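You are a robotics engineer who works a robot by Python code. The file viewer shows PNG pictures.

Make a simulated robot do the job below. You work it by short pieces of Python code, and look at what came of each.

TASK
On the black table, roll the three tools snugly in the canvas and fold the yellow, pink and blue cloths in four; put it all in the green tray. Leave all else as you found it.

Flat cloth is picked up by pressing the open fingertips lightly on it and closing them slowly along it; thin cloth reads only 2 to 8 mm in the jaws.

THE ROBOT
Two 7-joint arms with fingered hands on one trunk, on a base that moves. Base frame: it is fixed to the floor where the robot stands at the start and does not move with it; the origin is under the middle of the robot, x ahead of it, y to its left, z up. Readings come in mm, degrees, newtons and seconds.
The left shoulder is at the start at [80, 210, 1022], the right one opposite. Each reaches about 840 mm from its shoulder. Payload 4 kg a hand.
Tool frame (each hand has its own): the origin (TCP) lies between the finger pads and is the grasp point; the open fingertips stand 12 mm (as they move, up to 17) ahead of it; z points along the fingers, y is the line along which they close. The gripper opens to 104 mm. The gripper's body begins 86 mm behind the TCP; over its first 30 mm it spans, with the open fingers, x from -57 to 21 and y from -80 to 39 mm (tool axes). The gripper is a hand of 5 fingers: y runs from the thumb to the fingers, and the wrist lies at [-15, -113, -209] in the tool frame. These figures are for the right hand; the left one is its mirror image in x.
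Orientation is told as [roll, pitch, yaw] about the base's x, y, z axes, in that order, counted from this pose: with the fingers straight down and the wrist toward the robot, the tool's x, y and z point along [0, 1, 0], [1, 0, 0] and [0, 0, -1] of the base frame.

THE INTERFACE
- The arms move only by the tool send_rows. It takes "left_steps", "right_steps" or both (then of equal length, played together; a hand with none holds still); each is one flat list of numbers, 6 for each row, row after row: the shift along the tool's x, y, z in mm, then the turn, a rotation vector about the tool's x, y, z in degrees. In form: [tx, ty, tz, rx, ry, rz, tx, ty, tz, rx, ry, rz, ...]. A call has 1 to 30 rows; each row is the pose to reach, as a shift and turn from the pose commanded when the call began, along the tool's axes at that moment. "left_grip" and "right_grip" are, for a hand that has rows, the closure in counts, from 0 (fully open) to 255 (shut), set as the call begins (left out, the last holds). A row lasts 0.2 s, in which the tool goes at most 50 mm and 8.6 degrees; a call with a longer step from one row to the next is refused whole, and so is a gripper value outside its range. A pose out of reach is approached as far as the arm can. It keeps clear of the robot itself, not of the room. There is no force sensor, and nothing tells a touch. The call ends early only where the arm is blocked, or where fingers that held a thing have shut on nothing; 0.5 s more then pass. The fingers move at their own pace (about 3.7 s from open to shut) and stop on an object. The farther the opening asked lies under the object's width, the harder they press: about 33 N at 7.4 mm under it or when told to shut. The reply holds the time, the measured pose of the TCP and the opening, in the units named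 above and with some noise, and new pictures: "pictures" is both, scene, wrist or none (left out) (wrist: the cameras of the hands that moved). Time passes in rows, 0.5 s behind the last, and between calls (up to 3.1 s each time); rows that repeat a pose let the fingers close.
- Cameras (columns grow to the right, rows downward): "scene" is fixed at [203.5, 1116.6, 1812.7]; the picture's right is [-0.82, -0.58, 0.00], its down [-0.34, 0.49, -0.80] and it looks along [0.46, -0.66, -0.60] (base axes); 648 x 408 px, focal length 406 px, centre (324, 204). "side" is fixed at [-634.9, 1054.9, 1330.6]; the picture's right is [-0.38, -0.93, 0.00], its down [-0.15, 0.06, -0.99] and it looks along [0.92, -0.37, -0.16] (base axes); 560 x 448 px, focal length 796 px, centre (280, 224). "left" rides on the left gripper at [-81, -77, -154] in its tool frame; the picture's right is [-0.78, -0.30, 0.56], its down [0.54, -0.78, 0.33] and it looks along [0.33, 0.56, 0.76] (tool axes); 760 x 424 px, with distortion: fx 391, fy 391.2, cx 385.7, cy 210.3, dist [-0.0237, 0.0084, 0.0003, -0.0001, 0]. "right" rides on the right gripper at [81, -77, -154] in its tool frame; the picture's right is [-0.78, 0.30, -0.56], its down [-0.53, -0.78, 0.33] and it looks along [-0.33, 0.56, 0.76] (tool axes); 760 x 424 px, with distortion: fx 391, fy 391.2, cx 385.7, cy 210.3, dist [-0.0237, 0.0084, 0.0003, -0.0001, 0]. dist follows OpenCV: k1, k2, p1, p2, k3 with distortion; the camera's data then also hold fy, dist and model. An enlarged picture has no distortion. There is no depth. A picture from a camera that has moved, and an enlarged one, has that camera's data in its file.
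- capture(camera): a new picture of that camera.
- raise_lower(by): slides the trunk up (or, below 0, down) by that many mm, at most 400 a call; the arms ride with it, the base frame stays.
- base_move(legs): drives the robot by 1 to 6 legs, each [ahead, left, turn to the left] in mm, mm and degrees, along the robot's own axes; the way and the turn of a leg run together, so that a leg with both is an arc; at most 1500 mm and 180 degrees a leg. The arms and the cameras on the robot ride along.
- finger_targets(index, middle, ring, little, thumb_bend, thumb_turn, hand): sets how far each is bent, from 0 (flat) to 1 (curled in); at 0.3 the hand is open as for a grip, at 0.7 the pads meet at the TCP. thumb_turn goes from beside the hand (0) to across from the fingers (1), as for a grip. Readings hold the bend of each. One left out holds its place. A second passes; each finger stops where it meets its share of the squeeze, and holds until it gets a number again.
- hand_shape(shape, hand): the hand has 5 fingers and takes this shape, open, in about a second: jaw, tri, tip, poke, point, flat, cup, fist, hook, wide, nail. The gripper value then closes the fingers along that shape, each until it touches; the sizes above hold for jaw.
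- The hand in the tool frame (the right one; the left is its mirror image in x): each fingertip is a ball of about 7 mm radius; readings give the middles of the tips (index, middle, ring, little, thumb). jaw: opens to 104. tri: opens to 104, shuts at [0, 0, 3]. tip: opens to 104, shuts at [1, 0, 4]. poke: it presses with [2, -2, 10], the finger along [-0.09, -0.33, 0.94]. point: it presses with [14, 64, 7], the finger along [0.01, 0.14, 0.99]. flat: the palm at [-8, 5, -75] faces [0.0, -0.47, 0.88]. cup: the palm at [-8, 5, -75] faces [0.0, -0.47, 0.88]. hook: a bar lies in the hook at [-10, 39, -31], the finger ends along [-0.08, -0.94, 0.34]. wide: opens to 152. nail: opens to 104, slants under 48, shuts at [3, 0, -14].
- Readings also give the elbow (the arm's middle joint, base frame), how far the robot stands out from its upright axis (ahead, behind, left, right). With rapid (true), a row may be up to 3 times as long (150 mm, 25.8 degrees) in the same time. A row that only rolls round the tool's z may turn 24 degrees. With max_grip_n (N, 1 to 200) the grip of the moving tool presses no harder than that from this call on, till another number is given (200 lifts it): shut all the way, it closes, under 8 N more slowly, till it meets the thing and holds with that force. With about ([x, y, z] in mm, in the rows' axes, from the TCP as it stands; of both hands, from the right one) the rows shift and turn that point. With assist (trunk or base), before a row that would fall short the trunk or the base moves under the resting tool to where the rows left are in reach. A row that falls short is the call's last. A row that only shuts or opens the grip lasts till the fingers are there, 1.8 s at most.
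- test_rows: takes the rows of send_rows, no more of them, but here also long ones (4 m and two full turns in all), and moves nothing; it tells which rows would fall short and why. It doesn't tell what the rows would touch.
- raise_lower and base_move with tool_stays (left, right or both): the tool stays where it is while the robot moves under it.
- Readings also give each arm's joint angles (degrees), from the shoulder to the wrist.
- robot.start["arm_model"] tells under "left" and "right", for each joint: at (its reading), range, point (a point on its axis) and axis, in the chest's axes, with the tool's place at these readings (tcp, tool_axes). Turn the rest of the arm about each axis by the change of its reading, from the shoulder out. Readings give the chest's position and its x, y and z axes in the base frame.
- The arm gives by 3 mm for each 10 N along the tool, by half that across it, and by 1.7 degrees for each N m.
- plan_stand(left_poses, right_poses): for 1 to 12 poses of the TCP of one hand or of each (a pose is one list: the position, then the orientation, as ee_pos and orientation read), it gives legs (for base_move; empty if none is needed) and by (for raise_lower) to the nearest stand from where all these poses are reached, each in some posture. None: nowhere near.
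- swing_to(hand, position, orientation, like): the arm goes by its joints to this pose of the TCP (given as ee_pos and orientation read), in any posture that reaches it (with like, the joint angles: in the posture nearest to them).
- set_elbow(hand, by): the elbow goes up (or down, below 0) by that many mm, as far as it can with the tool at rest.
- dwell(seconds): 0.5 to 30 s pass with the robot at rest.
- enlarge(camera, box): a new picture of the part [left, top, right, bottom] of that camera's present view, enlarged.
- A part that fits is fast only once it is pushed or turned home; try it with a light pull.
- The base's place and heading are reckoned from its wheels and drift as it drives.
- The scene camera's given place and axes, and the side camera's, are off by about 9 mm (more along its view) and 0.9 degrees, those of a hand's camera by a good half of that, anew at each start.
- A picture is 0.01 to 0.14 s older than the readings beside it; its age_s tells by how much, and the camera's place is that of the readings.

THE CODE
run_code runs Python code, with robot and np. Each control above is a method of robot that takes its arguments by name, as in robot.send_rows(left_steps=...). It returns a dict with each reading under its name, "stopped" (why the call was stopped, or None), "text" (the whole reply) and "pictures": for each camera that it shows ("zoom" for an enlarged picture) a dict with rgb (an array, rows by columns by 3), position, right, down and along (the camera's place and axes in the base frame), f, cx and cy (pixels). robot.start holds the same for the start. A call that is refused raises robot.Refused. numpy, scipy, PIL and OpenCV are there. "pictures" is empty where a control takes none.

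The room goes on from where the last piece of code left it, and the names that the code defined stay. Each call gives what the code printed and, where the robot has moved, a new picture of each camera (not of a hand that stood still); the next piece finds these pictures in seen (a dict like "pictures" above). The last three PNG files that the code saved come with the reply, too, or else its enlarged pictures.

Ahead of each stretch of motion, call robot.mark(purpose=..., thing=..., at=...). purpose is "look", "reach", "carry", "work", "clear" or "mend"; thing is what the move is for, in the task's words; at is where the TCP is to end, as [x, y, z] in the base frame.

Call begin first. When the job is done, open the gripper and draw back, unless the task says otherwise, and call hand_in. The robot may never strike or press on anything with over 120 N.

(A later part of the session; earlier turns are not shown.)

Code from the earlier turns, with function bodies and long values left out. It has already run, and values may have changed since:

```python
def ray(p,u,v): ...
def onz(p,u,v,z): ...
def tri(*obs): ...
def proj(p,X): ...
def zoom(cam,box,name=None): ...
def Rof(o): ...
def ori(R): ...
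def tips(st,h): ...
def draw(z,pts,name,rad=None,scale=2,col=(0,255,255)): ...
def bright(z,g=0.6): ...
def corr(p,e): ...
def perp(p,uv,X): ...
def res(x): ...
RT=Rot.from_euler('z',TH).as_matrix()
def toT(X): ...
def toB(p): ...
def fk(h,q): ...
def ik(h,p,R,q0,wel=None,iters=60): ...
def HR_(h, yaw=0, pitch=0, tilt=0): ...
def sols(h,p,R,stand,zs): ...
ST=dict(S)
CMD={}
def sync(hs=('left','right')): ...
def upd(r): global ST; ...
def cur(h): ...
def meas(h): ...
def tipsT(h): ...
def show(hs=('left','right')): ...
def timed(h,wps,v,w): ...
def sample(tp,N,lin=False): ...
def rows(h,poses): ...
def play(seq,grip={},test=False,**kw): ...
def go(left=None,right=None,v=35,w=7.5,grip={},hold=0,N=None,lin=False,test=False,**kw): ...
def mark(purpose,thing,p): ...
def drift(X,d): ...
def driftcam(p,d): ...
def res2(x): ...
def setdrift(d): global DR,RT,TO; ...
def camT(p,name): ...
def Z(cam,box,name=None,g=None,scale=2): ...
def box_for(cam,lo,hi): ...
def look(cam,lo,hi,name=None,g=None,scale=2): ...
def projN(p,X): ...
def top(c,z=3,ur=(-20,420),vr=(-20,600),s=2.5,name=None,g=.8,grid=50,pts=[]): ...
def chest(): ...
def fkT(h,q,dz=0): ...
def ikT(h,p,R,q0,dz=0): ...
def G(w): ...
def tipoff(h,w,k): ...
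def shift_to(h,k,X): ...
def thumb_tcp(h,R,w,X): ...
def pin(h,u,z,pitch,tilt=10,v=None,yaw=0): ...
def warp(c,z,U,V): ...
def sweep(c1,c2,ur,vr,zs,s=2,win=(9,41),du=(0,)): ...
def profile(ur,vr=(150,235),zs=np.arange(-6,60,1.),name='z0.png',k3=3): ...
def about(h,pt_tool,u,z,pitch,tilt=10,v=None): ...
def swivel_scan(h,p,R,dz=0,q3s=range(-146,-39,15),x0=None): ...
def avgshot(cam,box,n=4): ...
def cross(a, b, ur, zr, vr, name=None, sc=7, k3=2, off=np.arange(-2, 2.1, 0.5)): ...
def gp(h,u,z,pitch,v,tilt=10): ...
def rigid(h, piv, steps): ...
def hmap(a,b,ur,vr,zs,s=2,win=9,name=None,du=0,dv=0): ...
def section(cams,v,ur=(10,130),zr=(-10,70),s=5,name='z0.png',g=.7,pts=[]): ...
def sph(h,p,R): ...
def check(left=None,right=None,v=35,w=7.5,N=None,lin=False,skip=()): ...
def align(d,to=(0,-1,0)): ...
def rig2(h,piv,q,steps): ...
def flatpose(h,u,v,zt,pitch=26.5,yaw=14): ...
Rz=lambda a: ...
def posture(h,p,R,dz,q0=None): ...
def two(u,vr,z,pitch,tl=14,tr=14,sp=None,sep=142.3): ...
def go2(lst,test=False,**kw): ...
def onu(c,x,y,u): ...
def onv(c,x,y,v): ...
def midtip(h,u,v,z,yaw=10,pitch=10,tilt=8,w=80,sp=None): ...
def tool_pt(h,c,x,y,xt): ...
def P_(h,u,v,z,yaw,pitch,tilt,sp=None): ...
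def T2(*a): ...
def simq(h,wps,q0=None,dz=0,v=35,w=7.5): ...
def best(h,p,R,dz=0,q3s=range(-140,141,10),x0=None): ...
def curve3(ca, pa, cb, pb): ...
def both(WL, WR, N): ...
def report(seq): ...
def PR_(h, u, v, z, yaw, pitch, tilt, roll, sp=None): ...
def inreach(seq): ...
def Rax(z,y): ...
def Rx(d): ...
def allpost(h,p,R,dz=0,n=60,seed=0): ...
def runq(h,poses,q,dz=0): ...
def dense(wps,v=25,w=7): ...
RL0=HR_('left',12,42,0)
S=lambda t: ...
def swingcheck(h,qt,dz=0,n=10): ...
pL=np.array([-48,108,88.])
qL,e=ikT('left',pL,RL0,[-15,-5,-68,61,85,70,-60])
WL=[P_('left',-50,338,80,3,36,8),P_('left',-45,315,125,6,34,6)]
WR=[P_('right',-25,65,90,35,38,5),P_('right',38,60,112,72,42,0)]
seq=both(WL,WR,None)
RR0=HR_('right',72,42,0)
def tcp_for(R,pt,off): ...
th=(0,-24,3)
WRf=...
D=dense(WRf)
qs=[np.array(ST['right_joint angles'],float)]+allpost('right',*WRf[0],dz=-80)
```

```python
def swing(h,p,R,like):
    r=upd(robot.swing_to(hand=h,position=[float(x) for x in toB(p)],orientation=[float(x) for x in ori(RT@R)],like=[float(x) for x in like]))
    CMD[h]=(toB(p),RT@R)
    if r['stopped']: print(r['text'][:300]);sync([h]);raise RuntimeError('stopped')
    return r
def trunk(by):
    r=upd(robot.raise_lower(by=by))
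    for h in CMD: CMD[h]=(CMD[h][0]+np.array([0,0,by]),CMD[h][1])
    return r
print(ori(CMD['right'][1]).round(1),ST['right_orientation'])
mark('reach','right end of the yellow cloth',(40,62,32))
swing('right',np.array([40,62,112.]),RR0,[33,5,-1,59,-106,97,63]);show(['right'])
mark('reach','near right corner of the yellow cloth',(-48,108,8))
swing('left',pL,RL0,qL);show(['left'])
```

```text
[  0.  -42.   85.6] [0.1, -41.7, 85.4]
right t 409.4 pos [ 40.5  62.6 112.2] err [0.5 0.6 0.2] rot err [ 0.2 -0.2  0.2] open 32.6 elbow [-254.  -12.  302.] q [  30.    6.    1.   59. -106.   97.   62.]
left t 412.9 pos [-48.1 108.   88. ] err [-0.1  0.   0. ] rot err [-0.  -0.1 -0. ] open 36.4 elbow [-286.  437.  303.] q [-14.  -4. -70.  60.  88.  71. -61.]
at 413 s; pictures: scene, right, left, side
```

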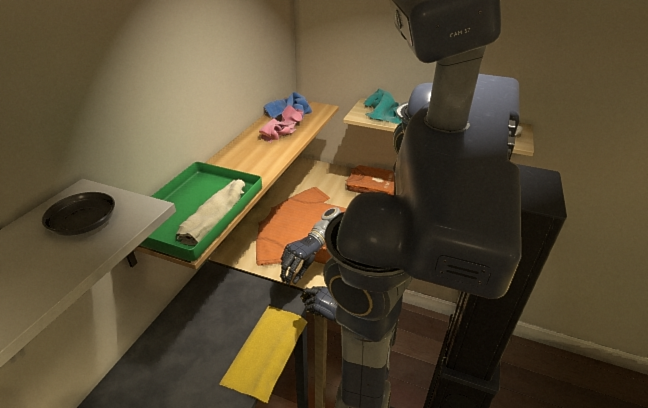

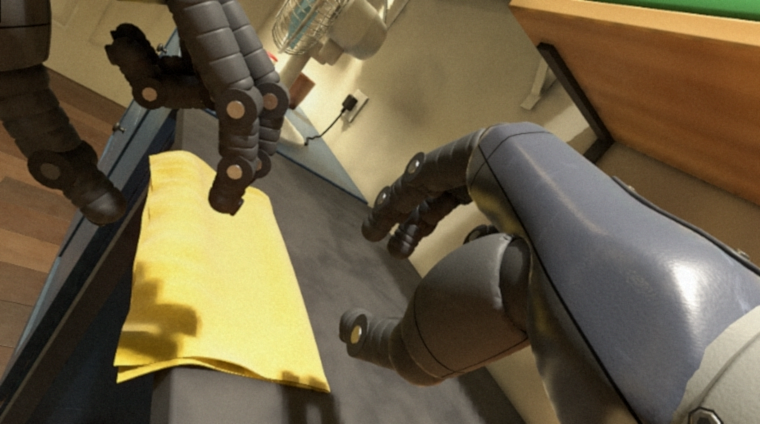

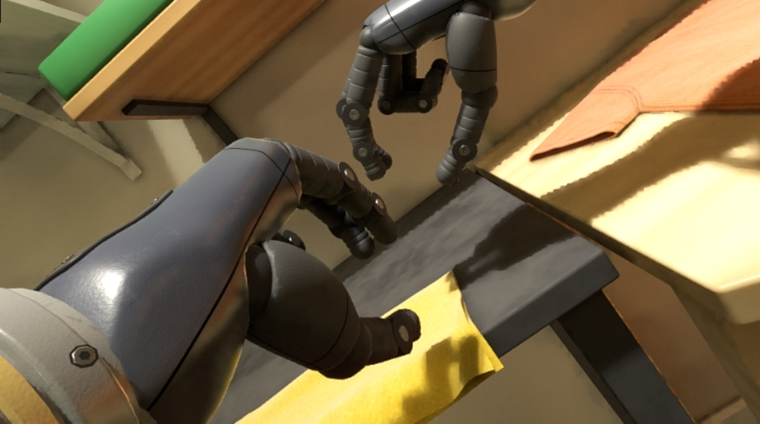

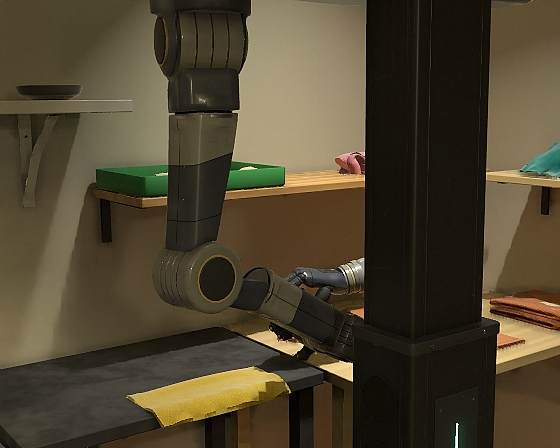

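```python
trunk(-80);show()
print(tipsT('left').round(1),tipsT('right').round(1))
ar=Z('right',[60,180,420,424],'z2.png',0.9)
al=Z('left',[300,150,620,380],'z0.png',0.9)
a2=look('scene',(-60,40,-30),(120,200,60),'z1.png',0.8)
```

```text
left t 414.4 pos [-48.2 107.3   8.7] err [-0.2 -0.7  0.7] rot err [-0.  -0.1 -0. ] open 36.4 elbow [-286.  437.  223.] q [-15.  -3. -70.  61.  88.  71. -61.]
right t 414.4 pos [40.3 62.2 32.4] err [0.3 0.2 0.4] rot err [ 0.2 -0.2  0.2] open 32.6 elbow [-255.  -13.  221.] q [  32.    6.   -1.   59. -105.   97.   62.]
[[-28.9  95.6  22.8]
 [-25.3 111.8  22.8]
 [-84.4 141.   45.3]
 [-87.2 152.6  49.1]
 [-64.8 110.9 -10.7]] [[37.7 84.5 45.6]
 [54.  79.2 45.6]
 [50.3 14.6 68.9]
 [60.5  5.  72.9]
 [35.1 46.5 13.2]]
at 414 s; pictures: scene, right, left, side, z2.png, z0.png, z1.png
```

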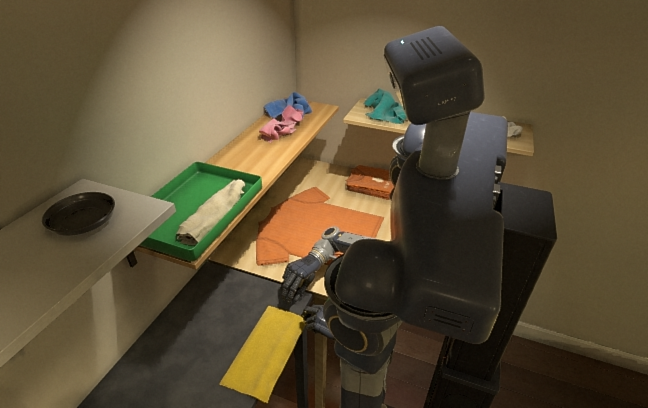

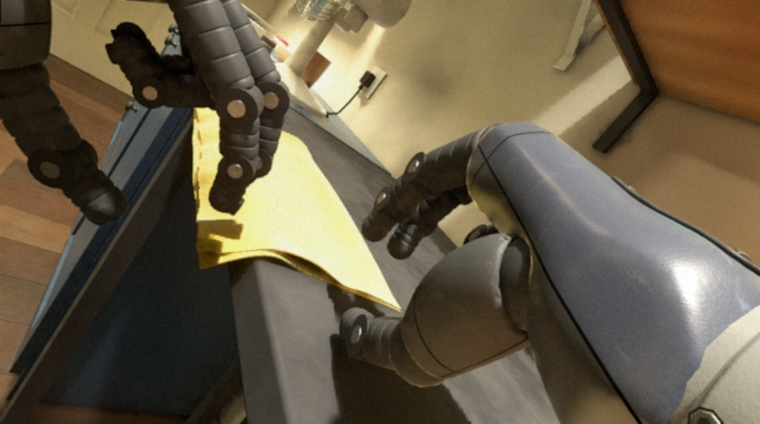

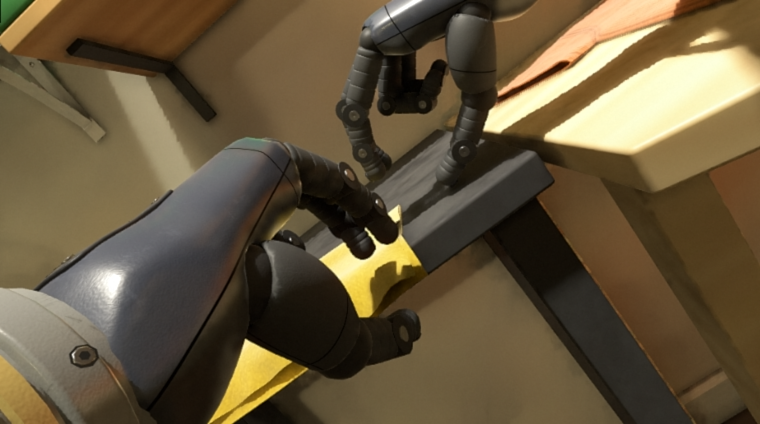

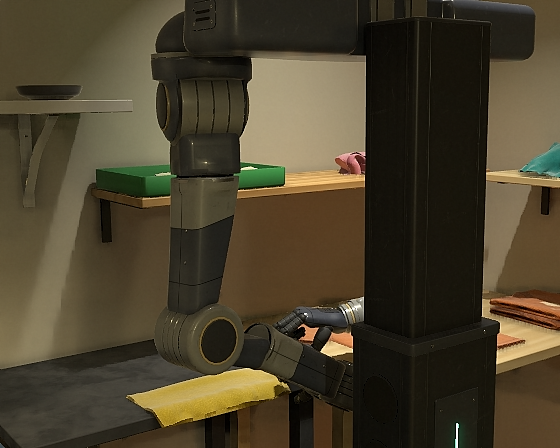

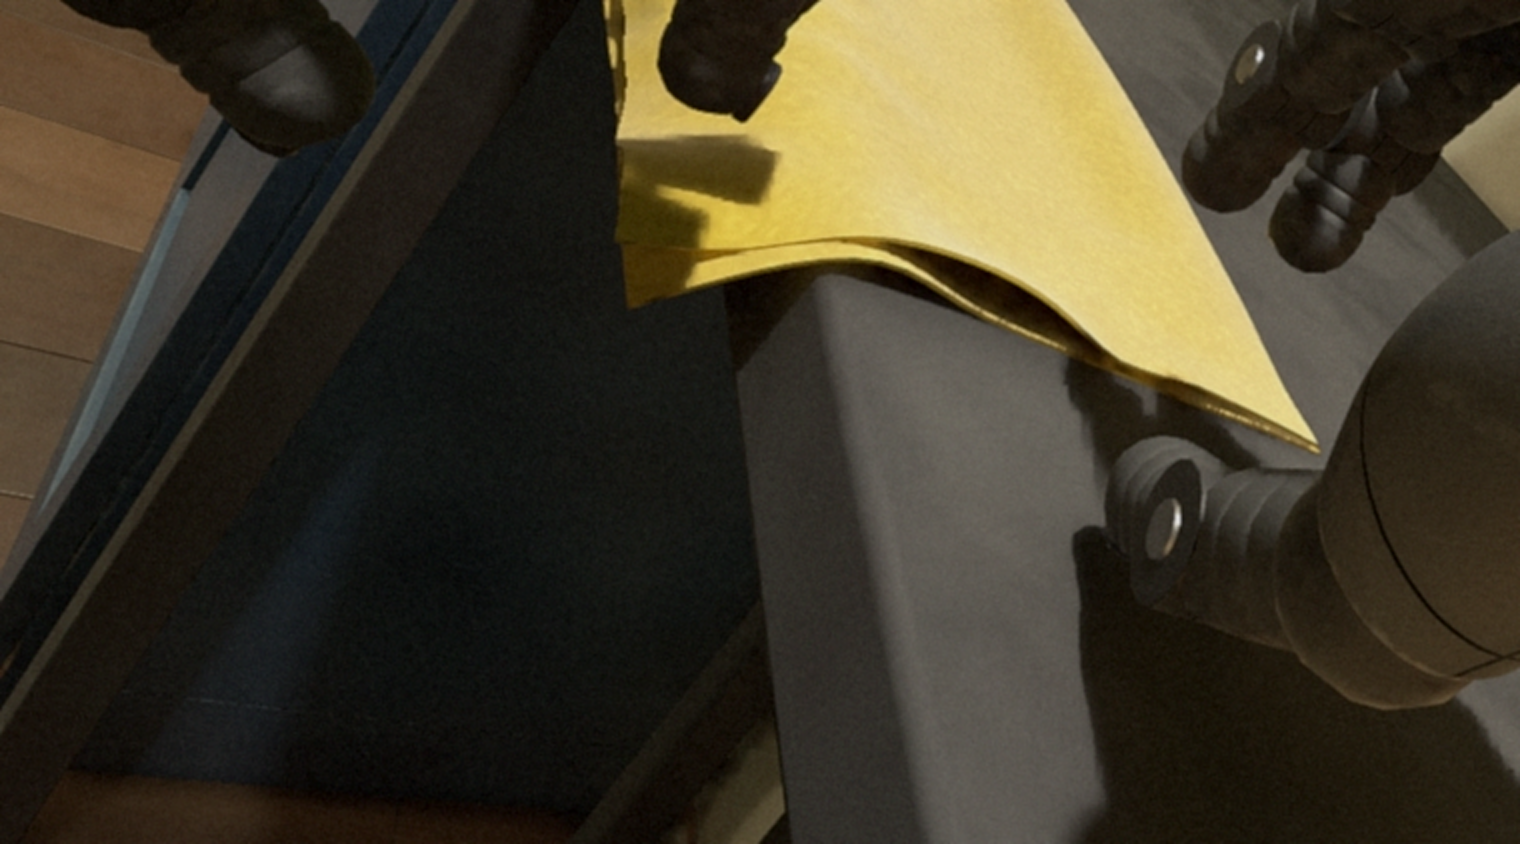

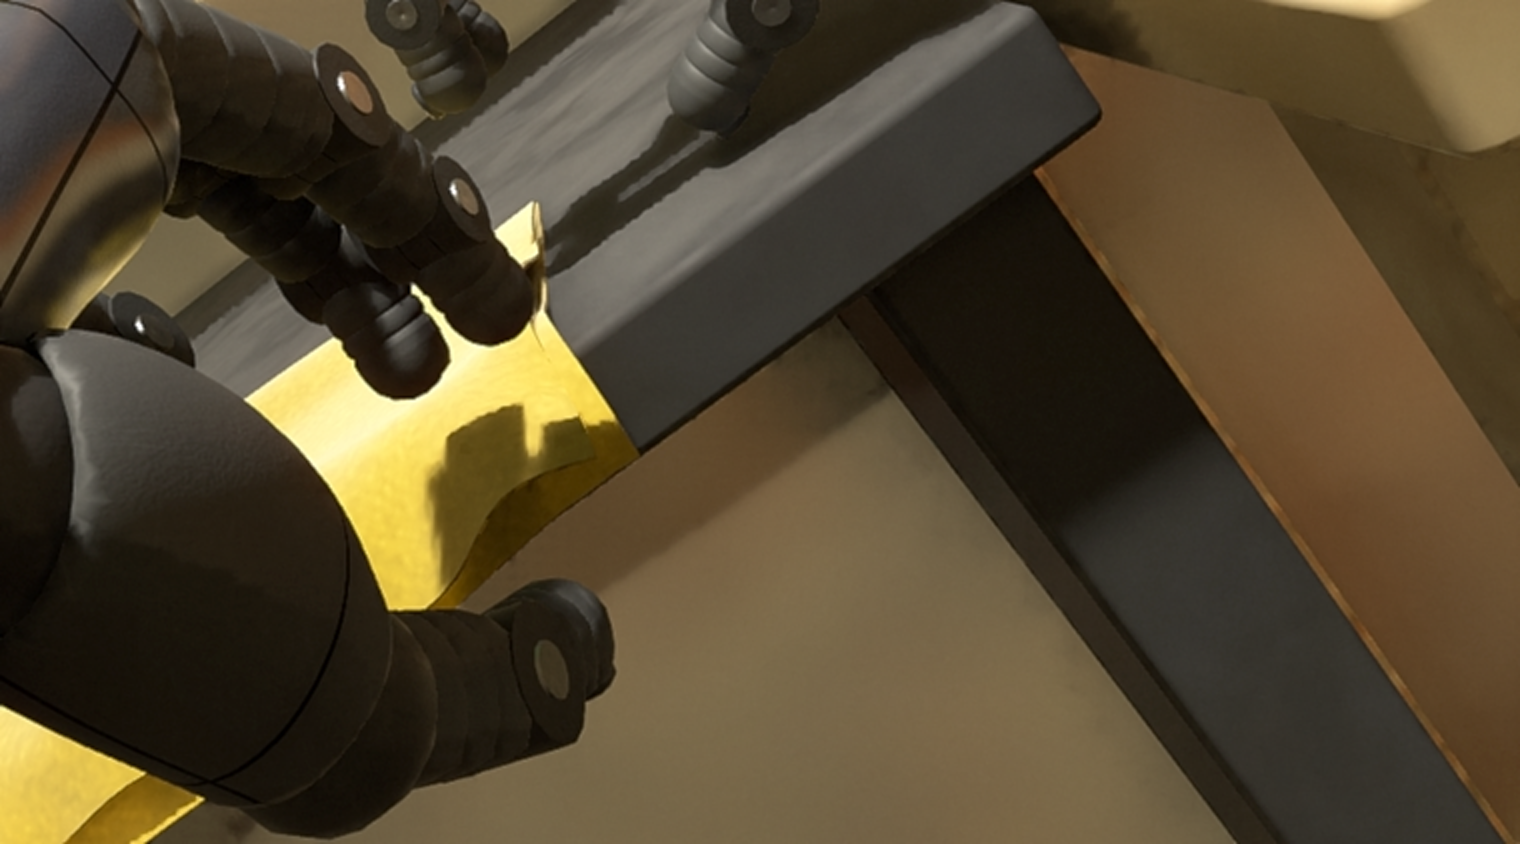

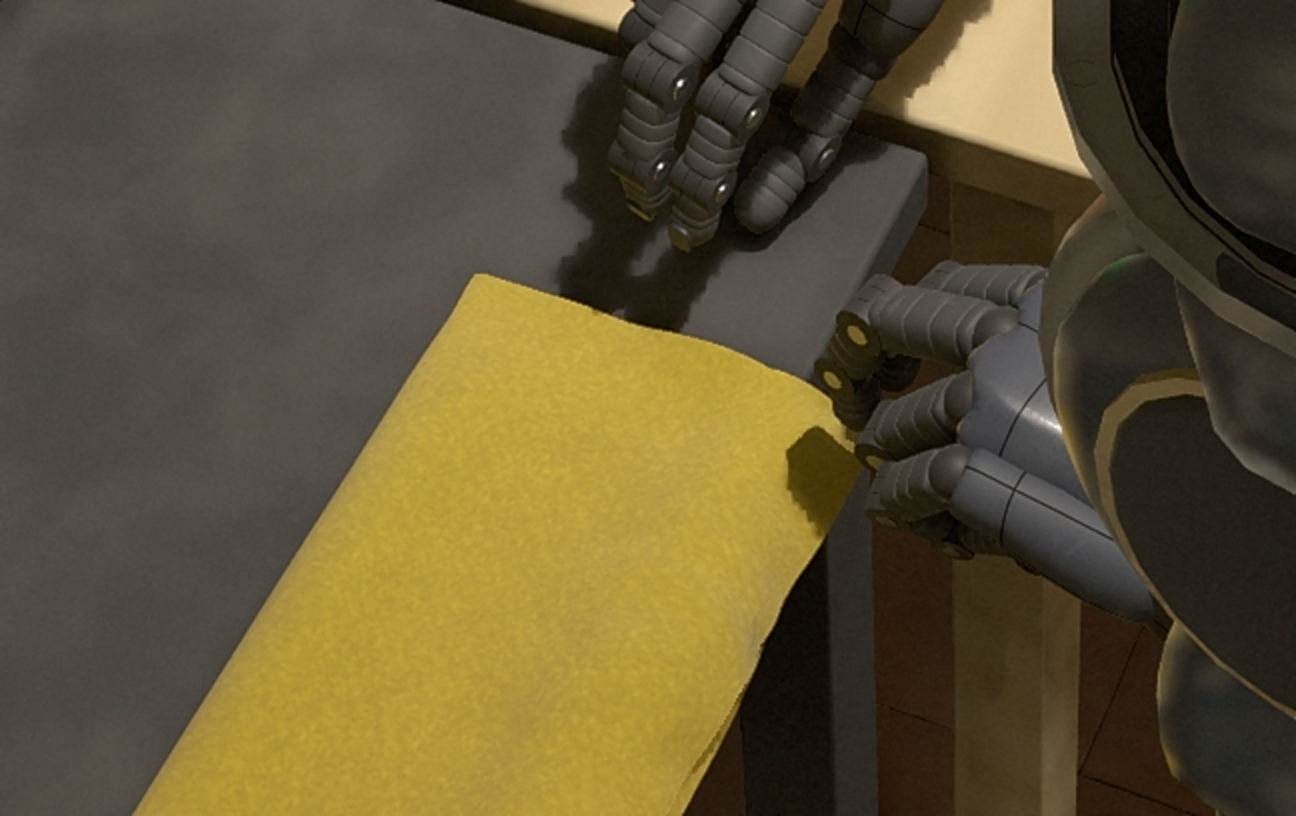

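```python
print('D',T2((ar,632,307),(al,640,453)),'A',T2((ar,617,240),(al,593,460)),'F',T2((ar,1319,448),(al,535,204),(a2,483,274)))
print('edge',onz(ar,820/2,285/2,-1.5),onz(ar,930/2,840/2,-1.5))
print([onv(ar,x/2,y/2,94).round(1) for x,y in [(632,307),(740,275),(820,262),(880,263),(940,300),(1040,345),(1150,385),(1319,450)]])
print([onu(al,x/2,y/2,-25).round(1) for x,y in [(640,453),(560,510),(490,570),(450,607),(200,800)]])
```

```text
D (array([-20.8,  92.9, -14.4]), [0.6, 0.6]) A (array([-25.8,  98.5,  -8.8]), [0.6, 0.6]) F (array([104.4,  93.7,   1.4]), [0.7, 0.8, 0.4])
edge [-0.7 91.9 -1.5] [-1.3  6.6 -1.5]
[array([-20.4,  94. , -15.9]), array([-10.4,  94. ,  -5.6]), array([-1.7, 94. ,  0.7]), array([ 6.1, 94. ,  4. ]), array([18.1, 94. ,  1.8]), array([38.2, 94. ,  0.6]), array([62. , 94. ,  0.7]), array([106.1,  94. ,   0.3])]
[array([-25. ,  92.5, -12.1]), array([-25. , 107.9, -12. ]), array([-25. , 122.7, -13.3]), array([-25. , 131.6, -14.4]), array([-25. , 185.2, -16.3])]
at 414 s; pictures: none, as the robot has not moved
```

```python
def tips_at(h,w):
    s=1 if h=='right' else -1
    return np.array([[9*s,w/2+7,4],[-9*s,w/2+7,4],[0,-w/2-8,3]])
w=44
t1=tcp_for(RL0,(-40,112,-25),tips_at('left',w)[2]);t2=tcp_for(RL0,(-13.5,110,-24.5),tips_at('left',w)[2])
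t3=tcp_for(RL0,(-13.5,109,4),tips_at('left',0)[2]);print(t1,t2,t3,t2+tips_at('left',w)@RL0.T)
mark('reach','near right corner of the yellow cloth',t3)
go(left=[(t1,RL0,12),(t2,RL0,12)],grip={'left':G(w)})
print(tipsT('left').round(1))
ar=Z('right',[60,150,420,400],'z2.png',0.9)
```

```text
[-20.2 107.8  -2.7] [  6.3 105.8  -2.2] [ -9.6 108.2  11.6] [[ 28.2  91.9  14.2]
 [ 31.9 109.5  14.2]
 [-13.5 110.  -24.5]]
[[ 28.7  92.6  15.6]
 [ 31.9 109.   14.5]
 [-29.8 139.3  34.6]
 [-32.7 150.9  38.4]
 [-14.1 109.9 -24.2]]
at 416 s; pictures: scene, left, side, z2.png
```

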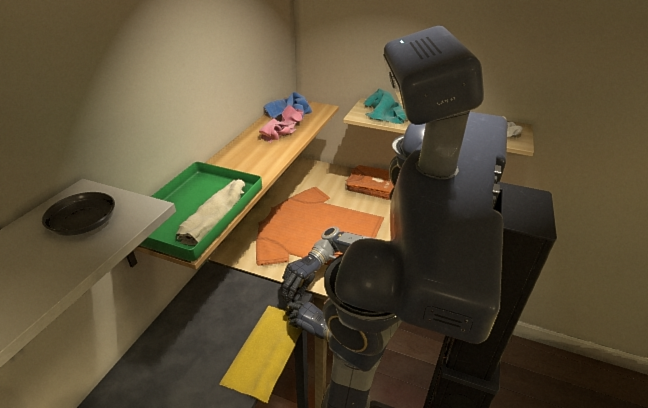

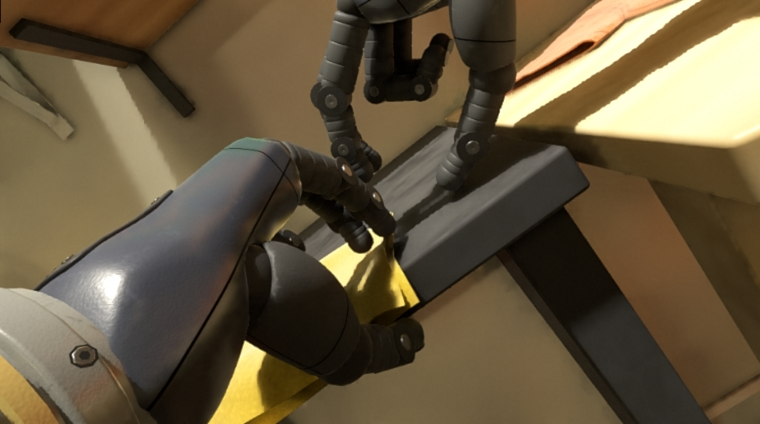

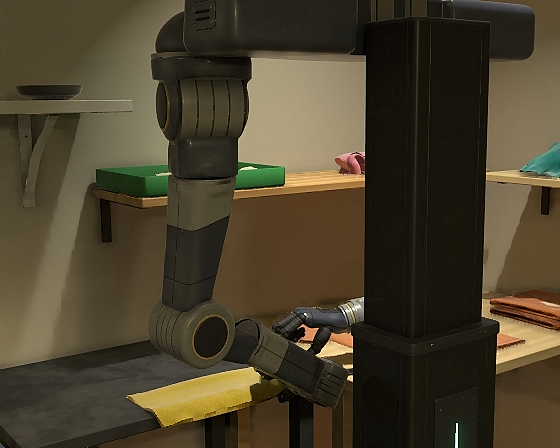

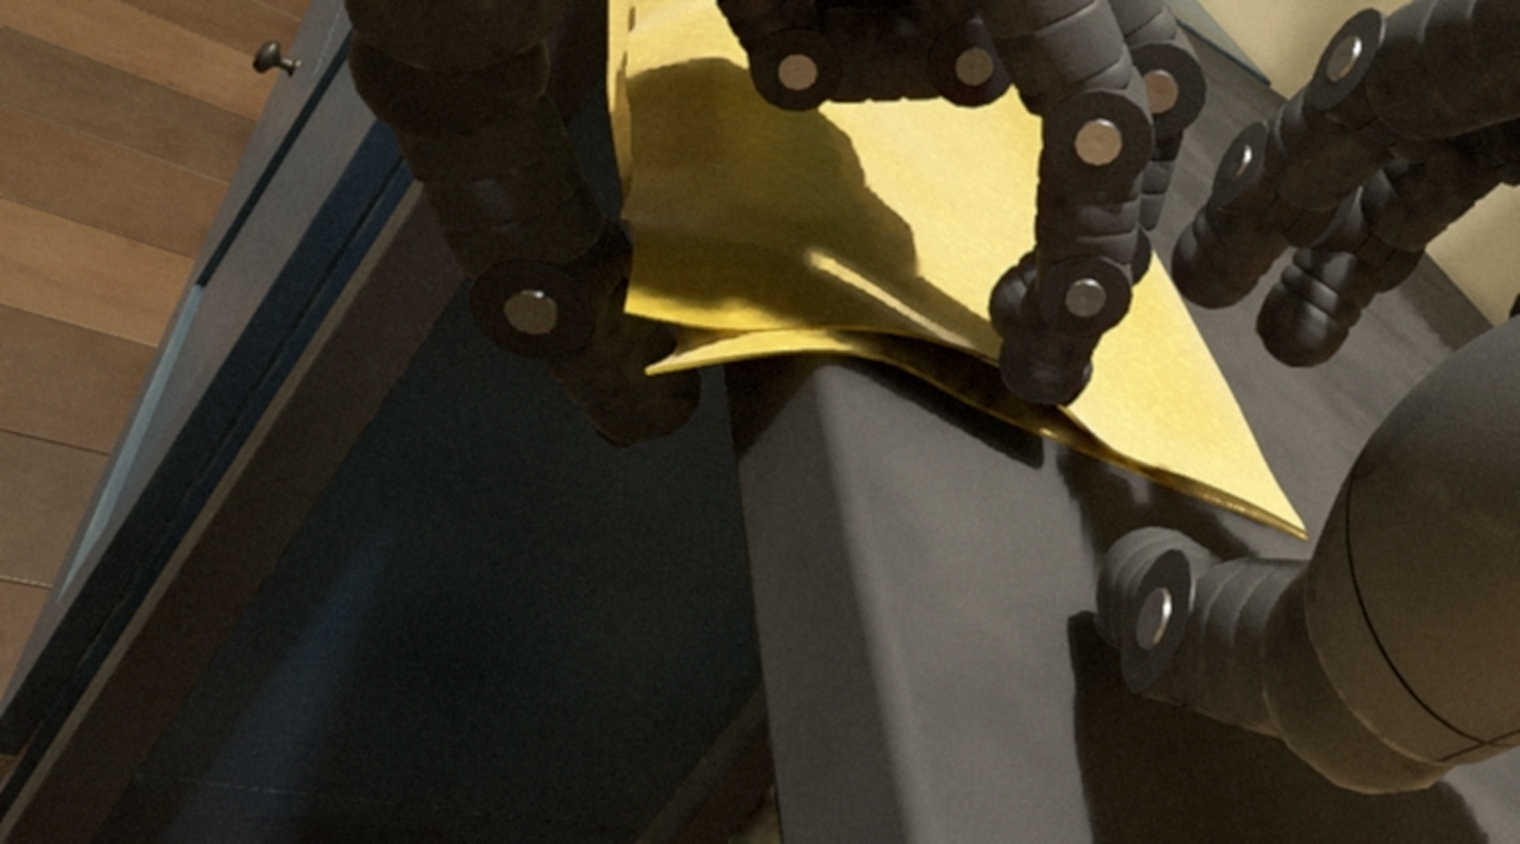

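```python
go(left=[(t3,RL0)],N=8,hold=1,lin=True,grip={'left':255},max_grip_n=20)
show(['left']);print(tipsT('left').round(1))
ar=Z('right',[60,150,420,400],'z2.png',0.7)
al=Z('left',[280,170,520,360],'z0.png',0.7)
```

```text
left t 418.3 pos [ -9.3 108.   12. ] err [ 0.4 -0.2  0.4] rot err [-0.  -0.2 -0. ] open 0.0 elbow [-283.  434.  223.] q [-11.  -2. -67.  61.  86.  64. -62.]
[[ -5.9  97.5  10.5]
 [ -0.5 113.5  11.4]
 [-45.5 141.7  48.6]
 [-48.4 153.3  52.3]
 [-13.7 109.8   0.3]]
at 419 s; pictures: scene, left, side, z2.png, z0.png
```

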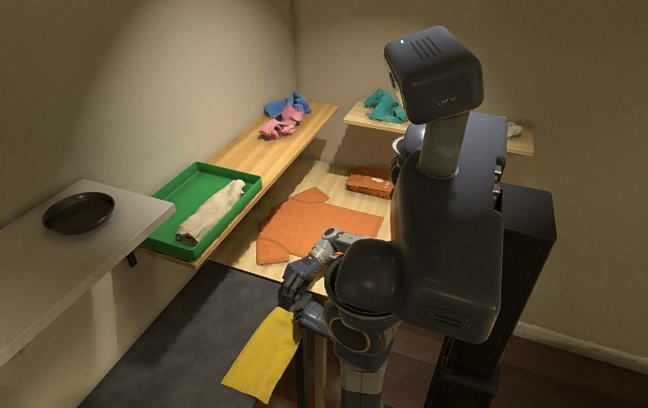

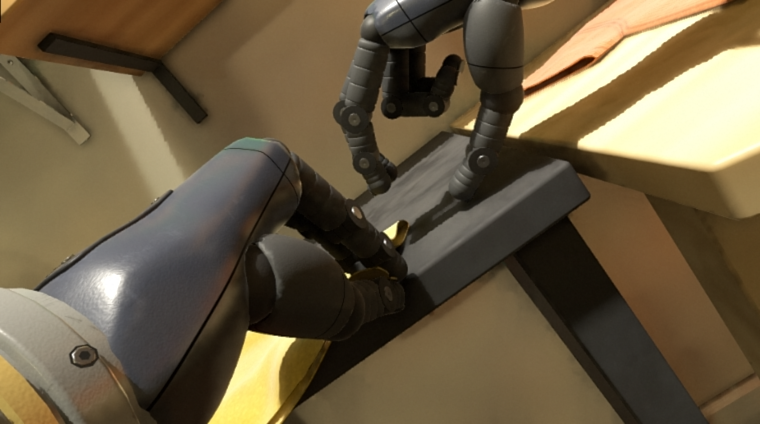

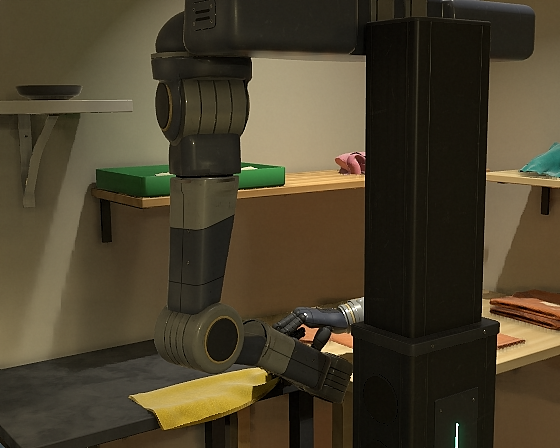

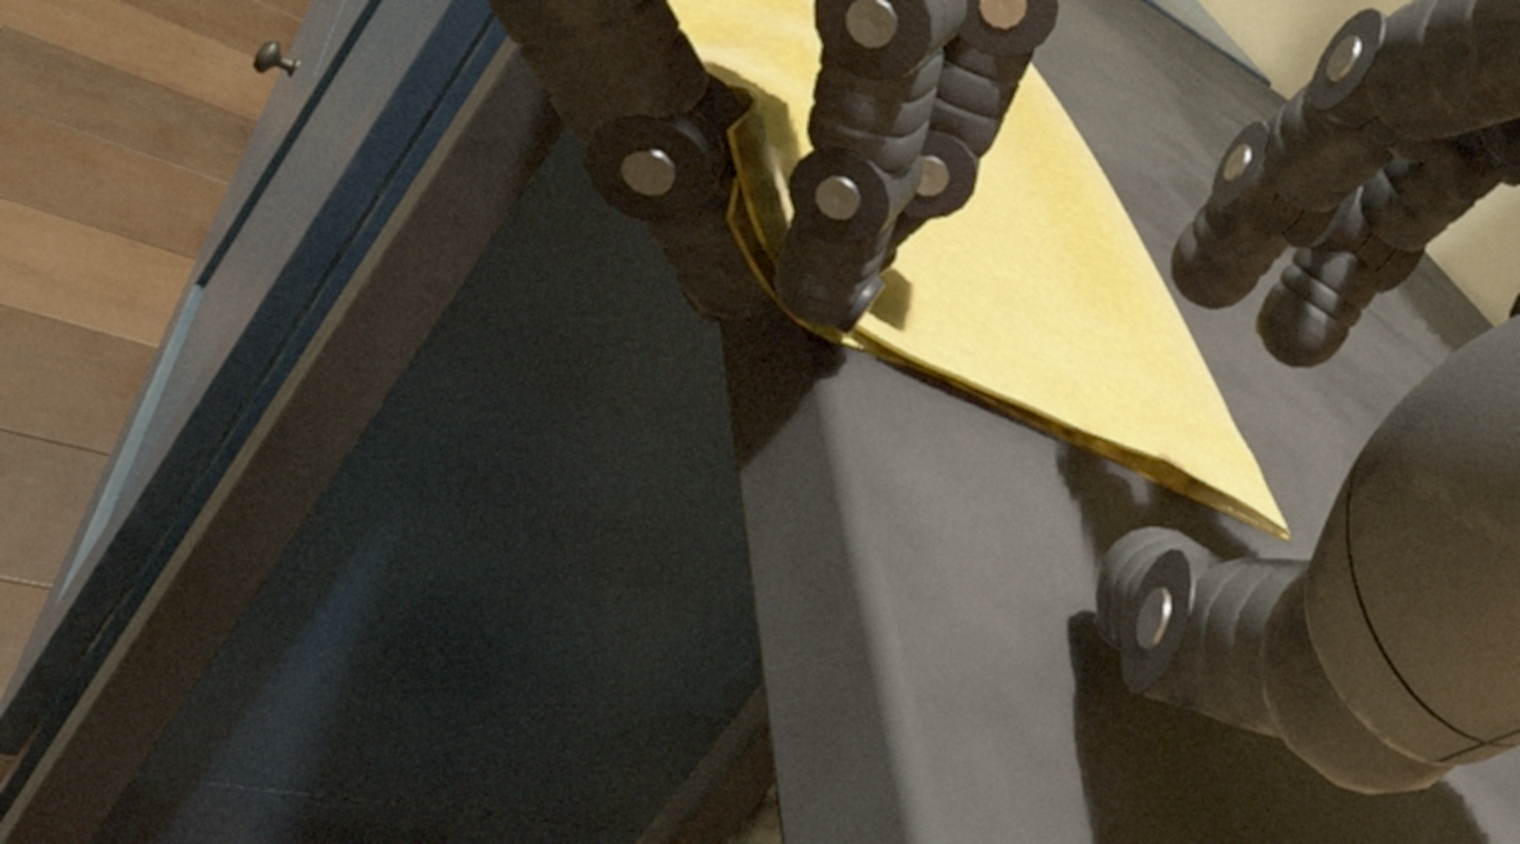

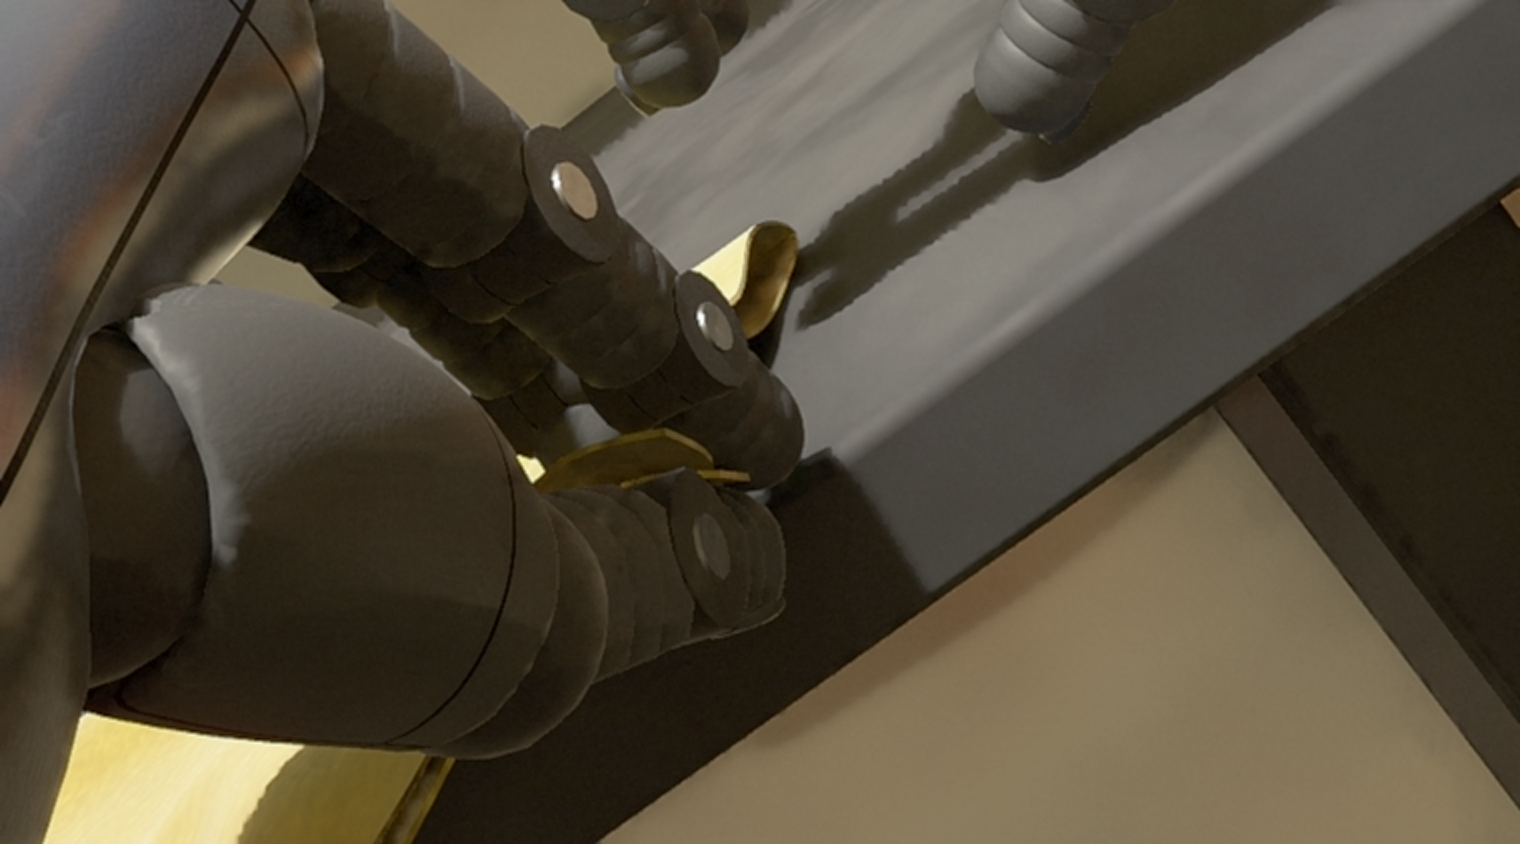

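```python
mark('work','yellow cloth',(4,118,56))
go(left=[((-5,110,30),S(.04),10),((5,118,58),S(.14),12)])
show(['left'])
ar=Z('right',[60,80,480,400],'z2.png',0.7)
a2=look('scene',(-60,40,-30),(120,380,60),'z1.png',0.8)
al=Z('left',[280,130,560,380],'z0.png',0.7)
```

```text
left t 420.6 pos [  4.9 117.7  57.9] err [-0.1 -0.3 -0.1] rot err [-0.   0.2 -0. ] open 0.0 elbow [-291.  435.  223.] q [ -9.  -4. -66.  70.  89.  69. -58.]
at 421 s; pictures: scene, left, side, z2.png, z1.png, z0.png
```

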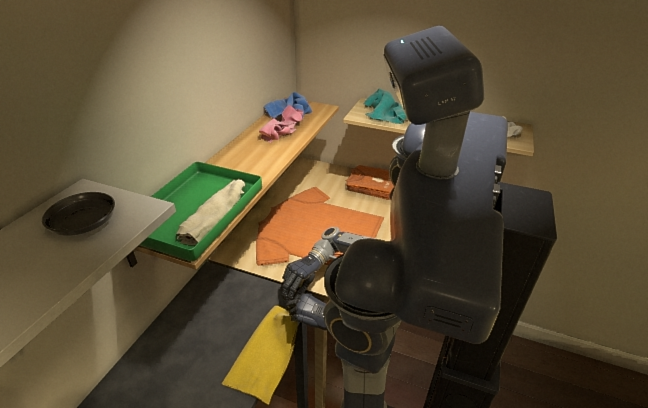

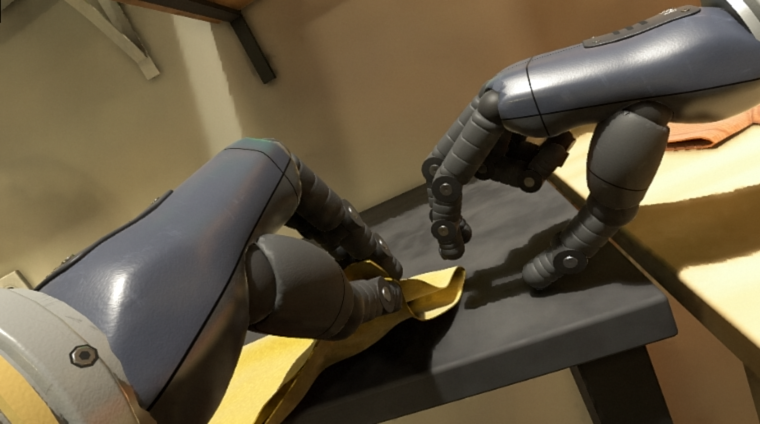

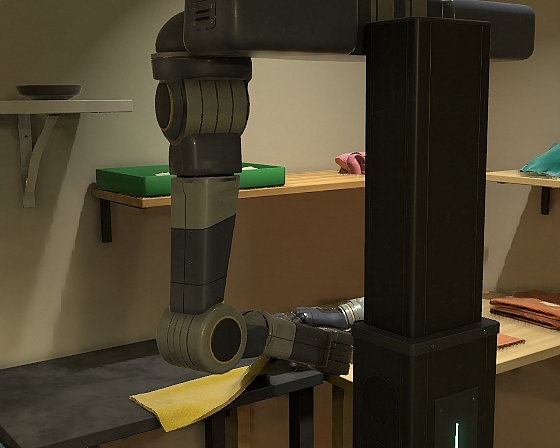

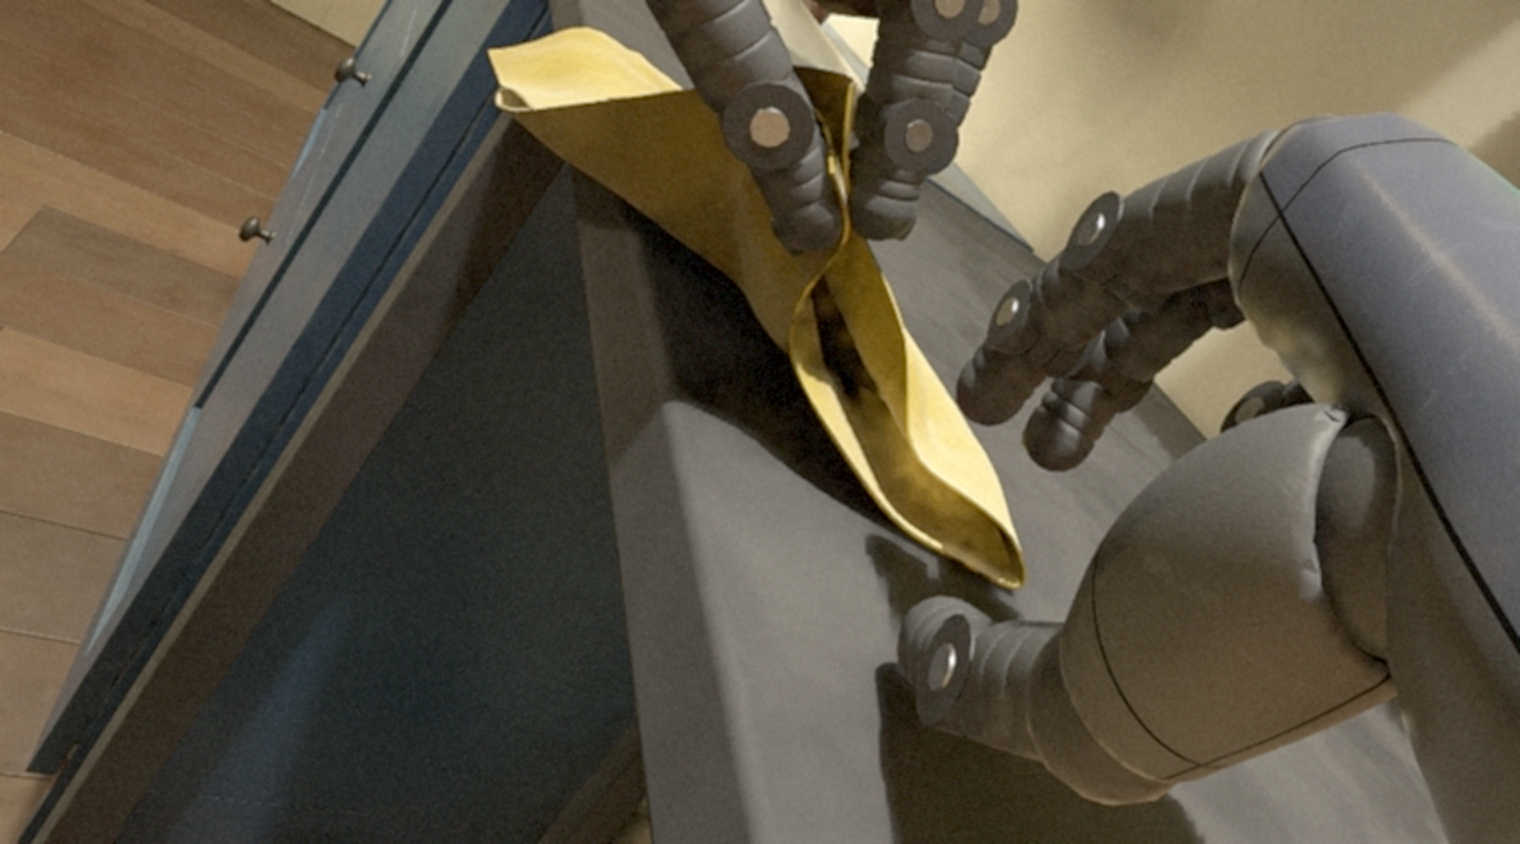

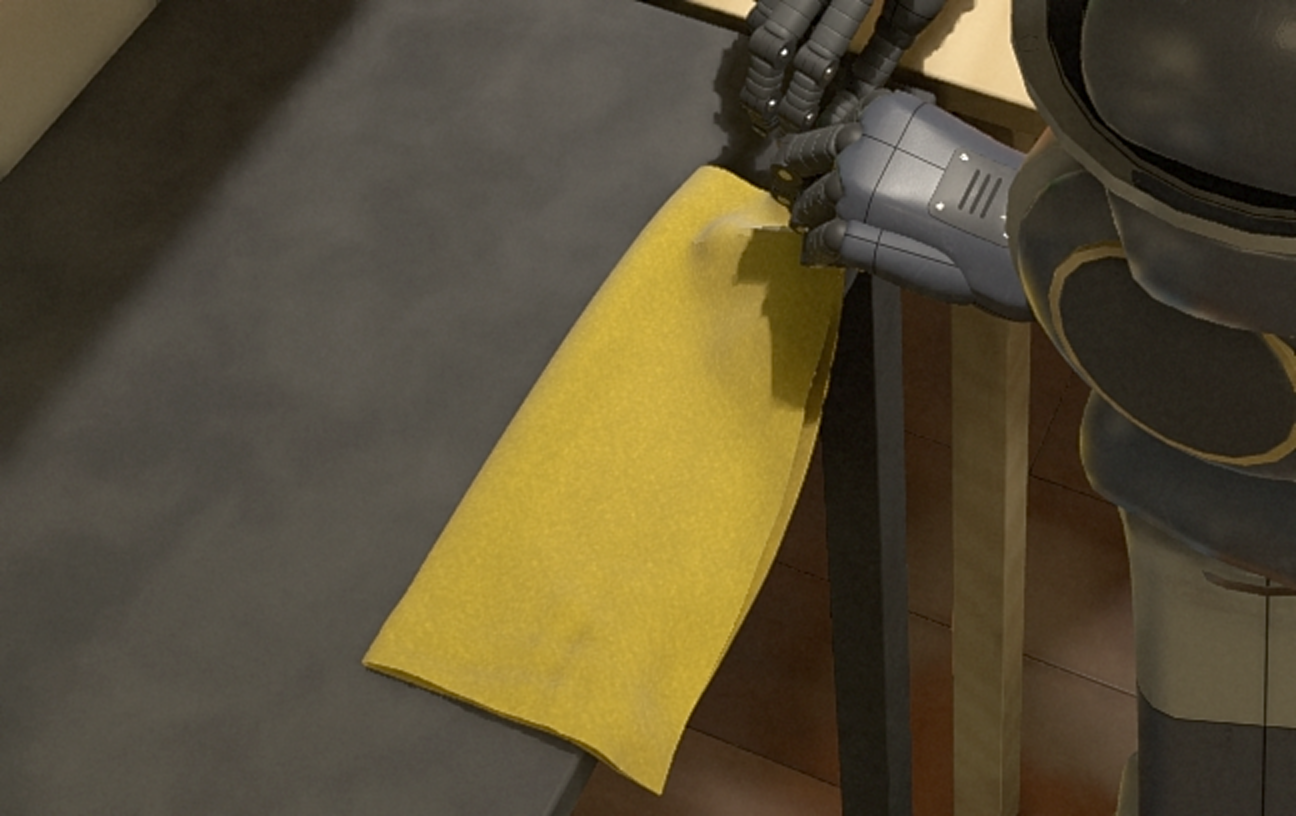

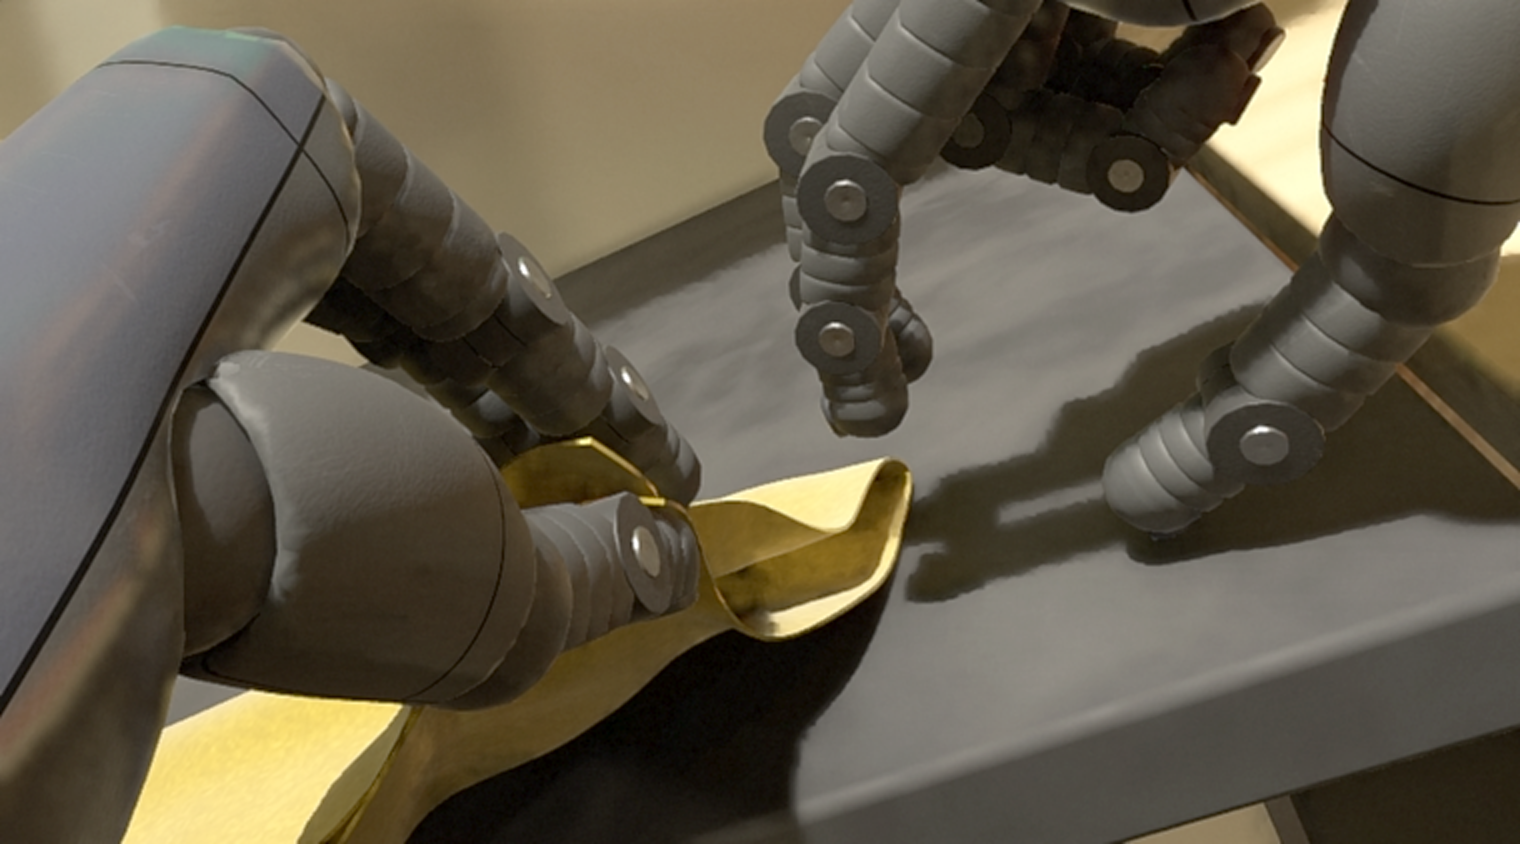

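```python
lo_r=[(848,235),(820,275),(795,315),(792,350),(815,410),(850,465),(890,520),(940,550),(1010,587)]
lo_l=[(690,515),(705,560),(720,600),(745,632),(780,639),(830,622),(875,590),(900,540),(912,485),(895,459)]
for x in curve3(ar,lo_r,al,lo_l): print(x)
print()
for x in curve3(ar,[(903,330),(908,400),(908,440),(925,468),(1000,525),(1024,575)],al,[(640,610),(715,580),(845,528),(870,480),(890,459),(905,465)]): print(x)
top(a2,1,(-60,160),(60,400),3.5,'z2.png',grid=20)
```

```text
[7.6, 112.9, 50.1, 0.0]
[-8.7, 79.7, 49.8, 0.0]
[9.5, 114.4, 29.6, 0.0]
[9.6, 106.5, 25.6, 0.0]
[22.6, 106.7, 16.4, 0.8]
[40.8, 110.7, 5.6, 0.4]
[75.4, 130.9, -15.0, 0.0]
[112.8, 149.9, -28.7, 0.0]
[86.4, 92.7, 0.7, 0.0]

[11.9, 82.4, 47.1, 0.4]
[30.1, 93.5, 31.8, 0.0]
[84.8, 159.2, -3.6, 0.7]
[82.2, 141.5, -1.5, 0.6]
[75.2, 97.3, 12.4, 0.0]
[98.0, 102.7, -0.5, 0.0]
at 421 s; pictures: z2.png
```

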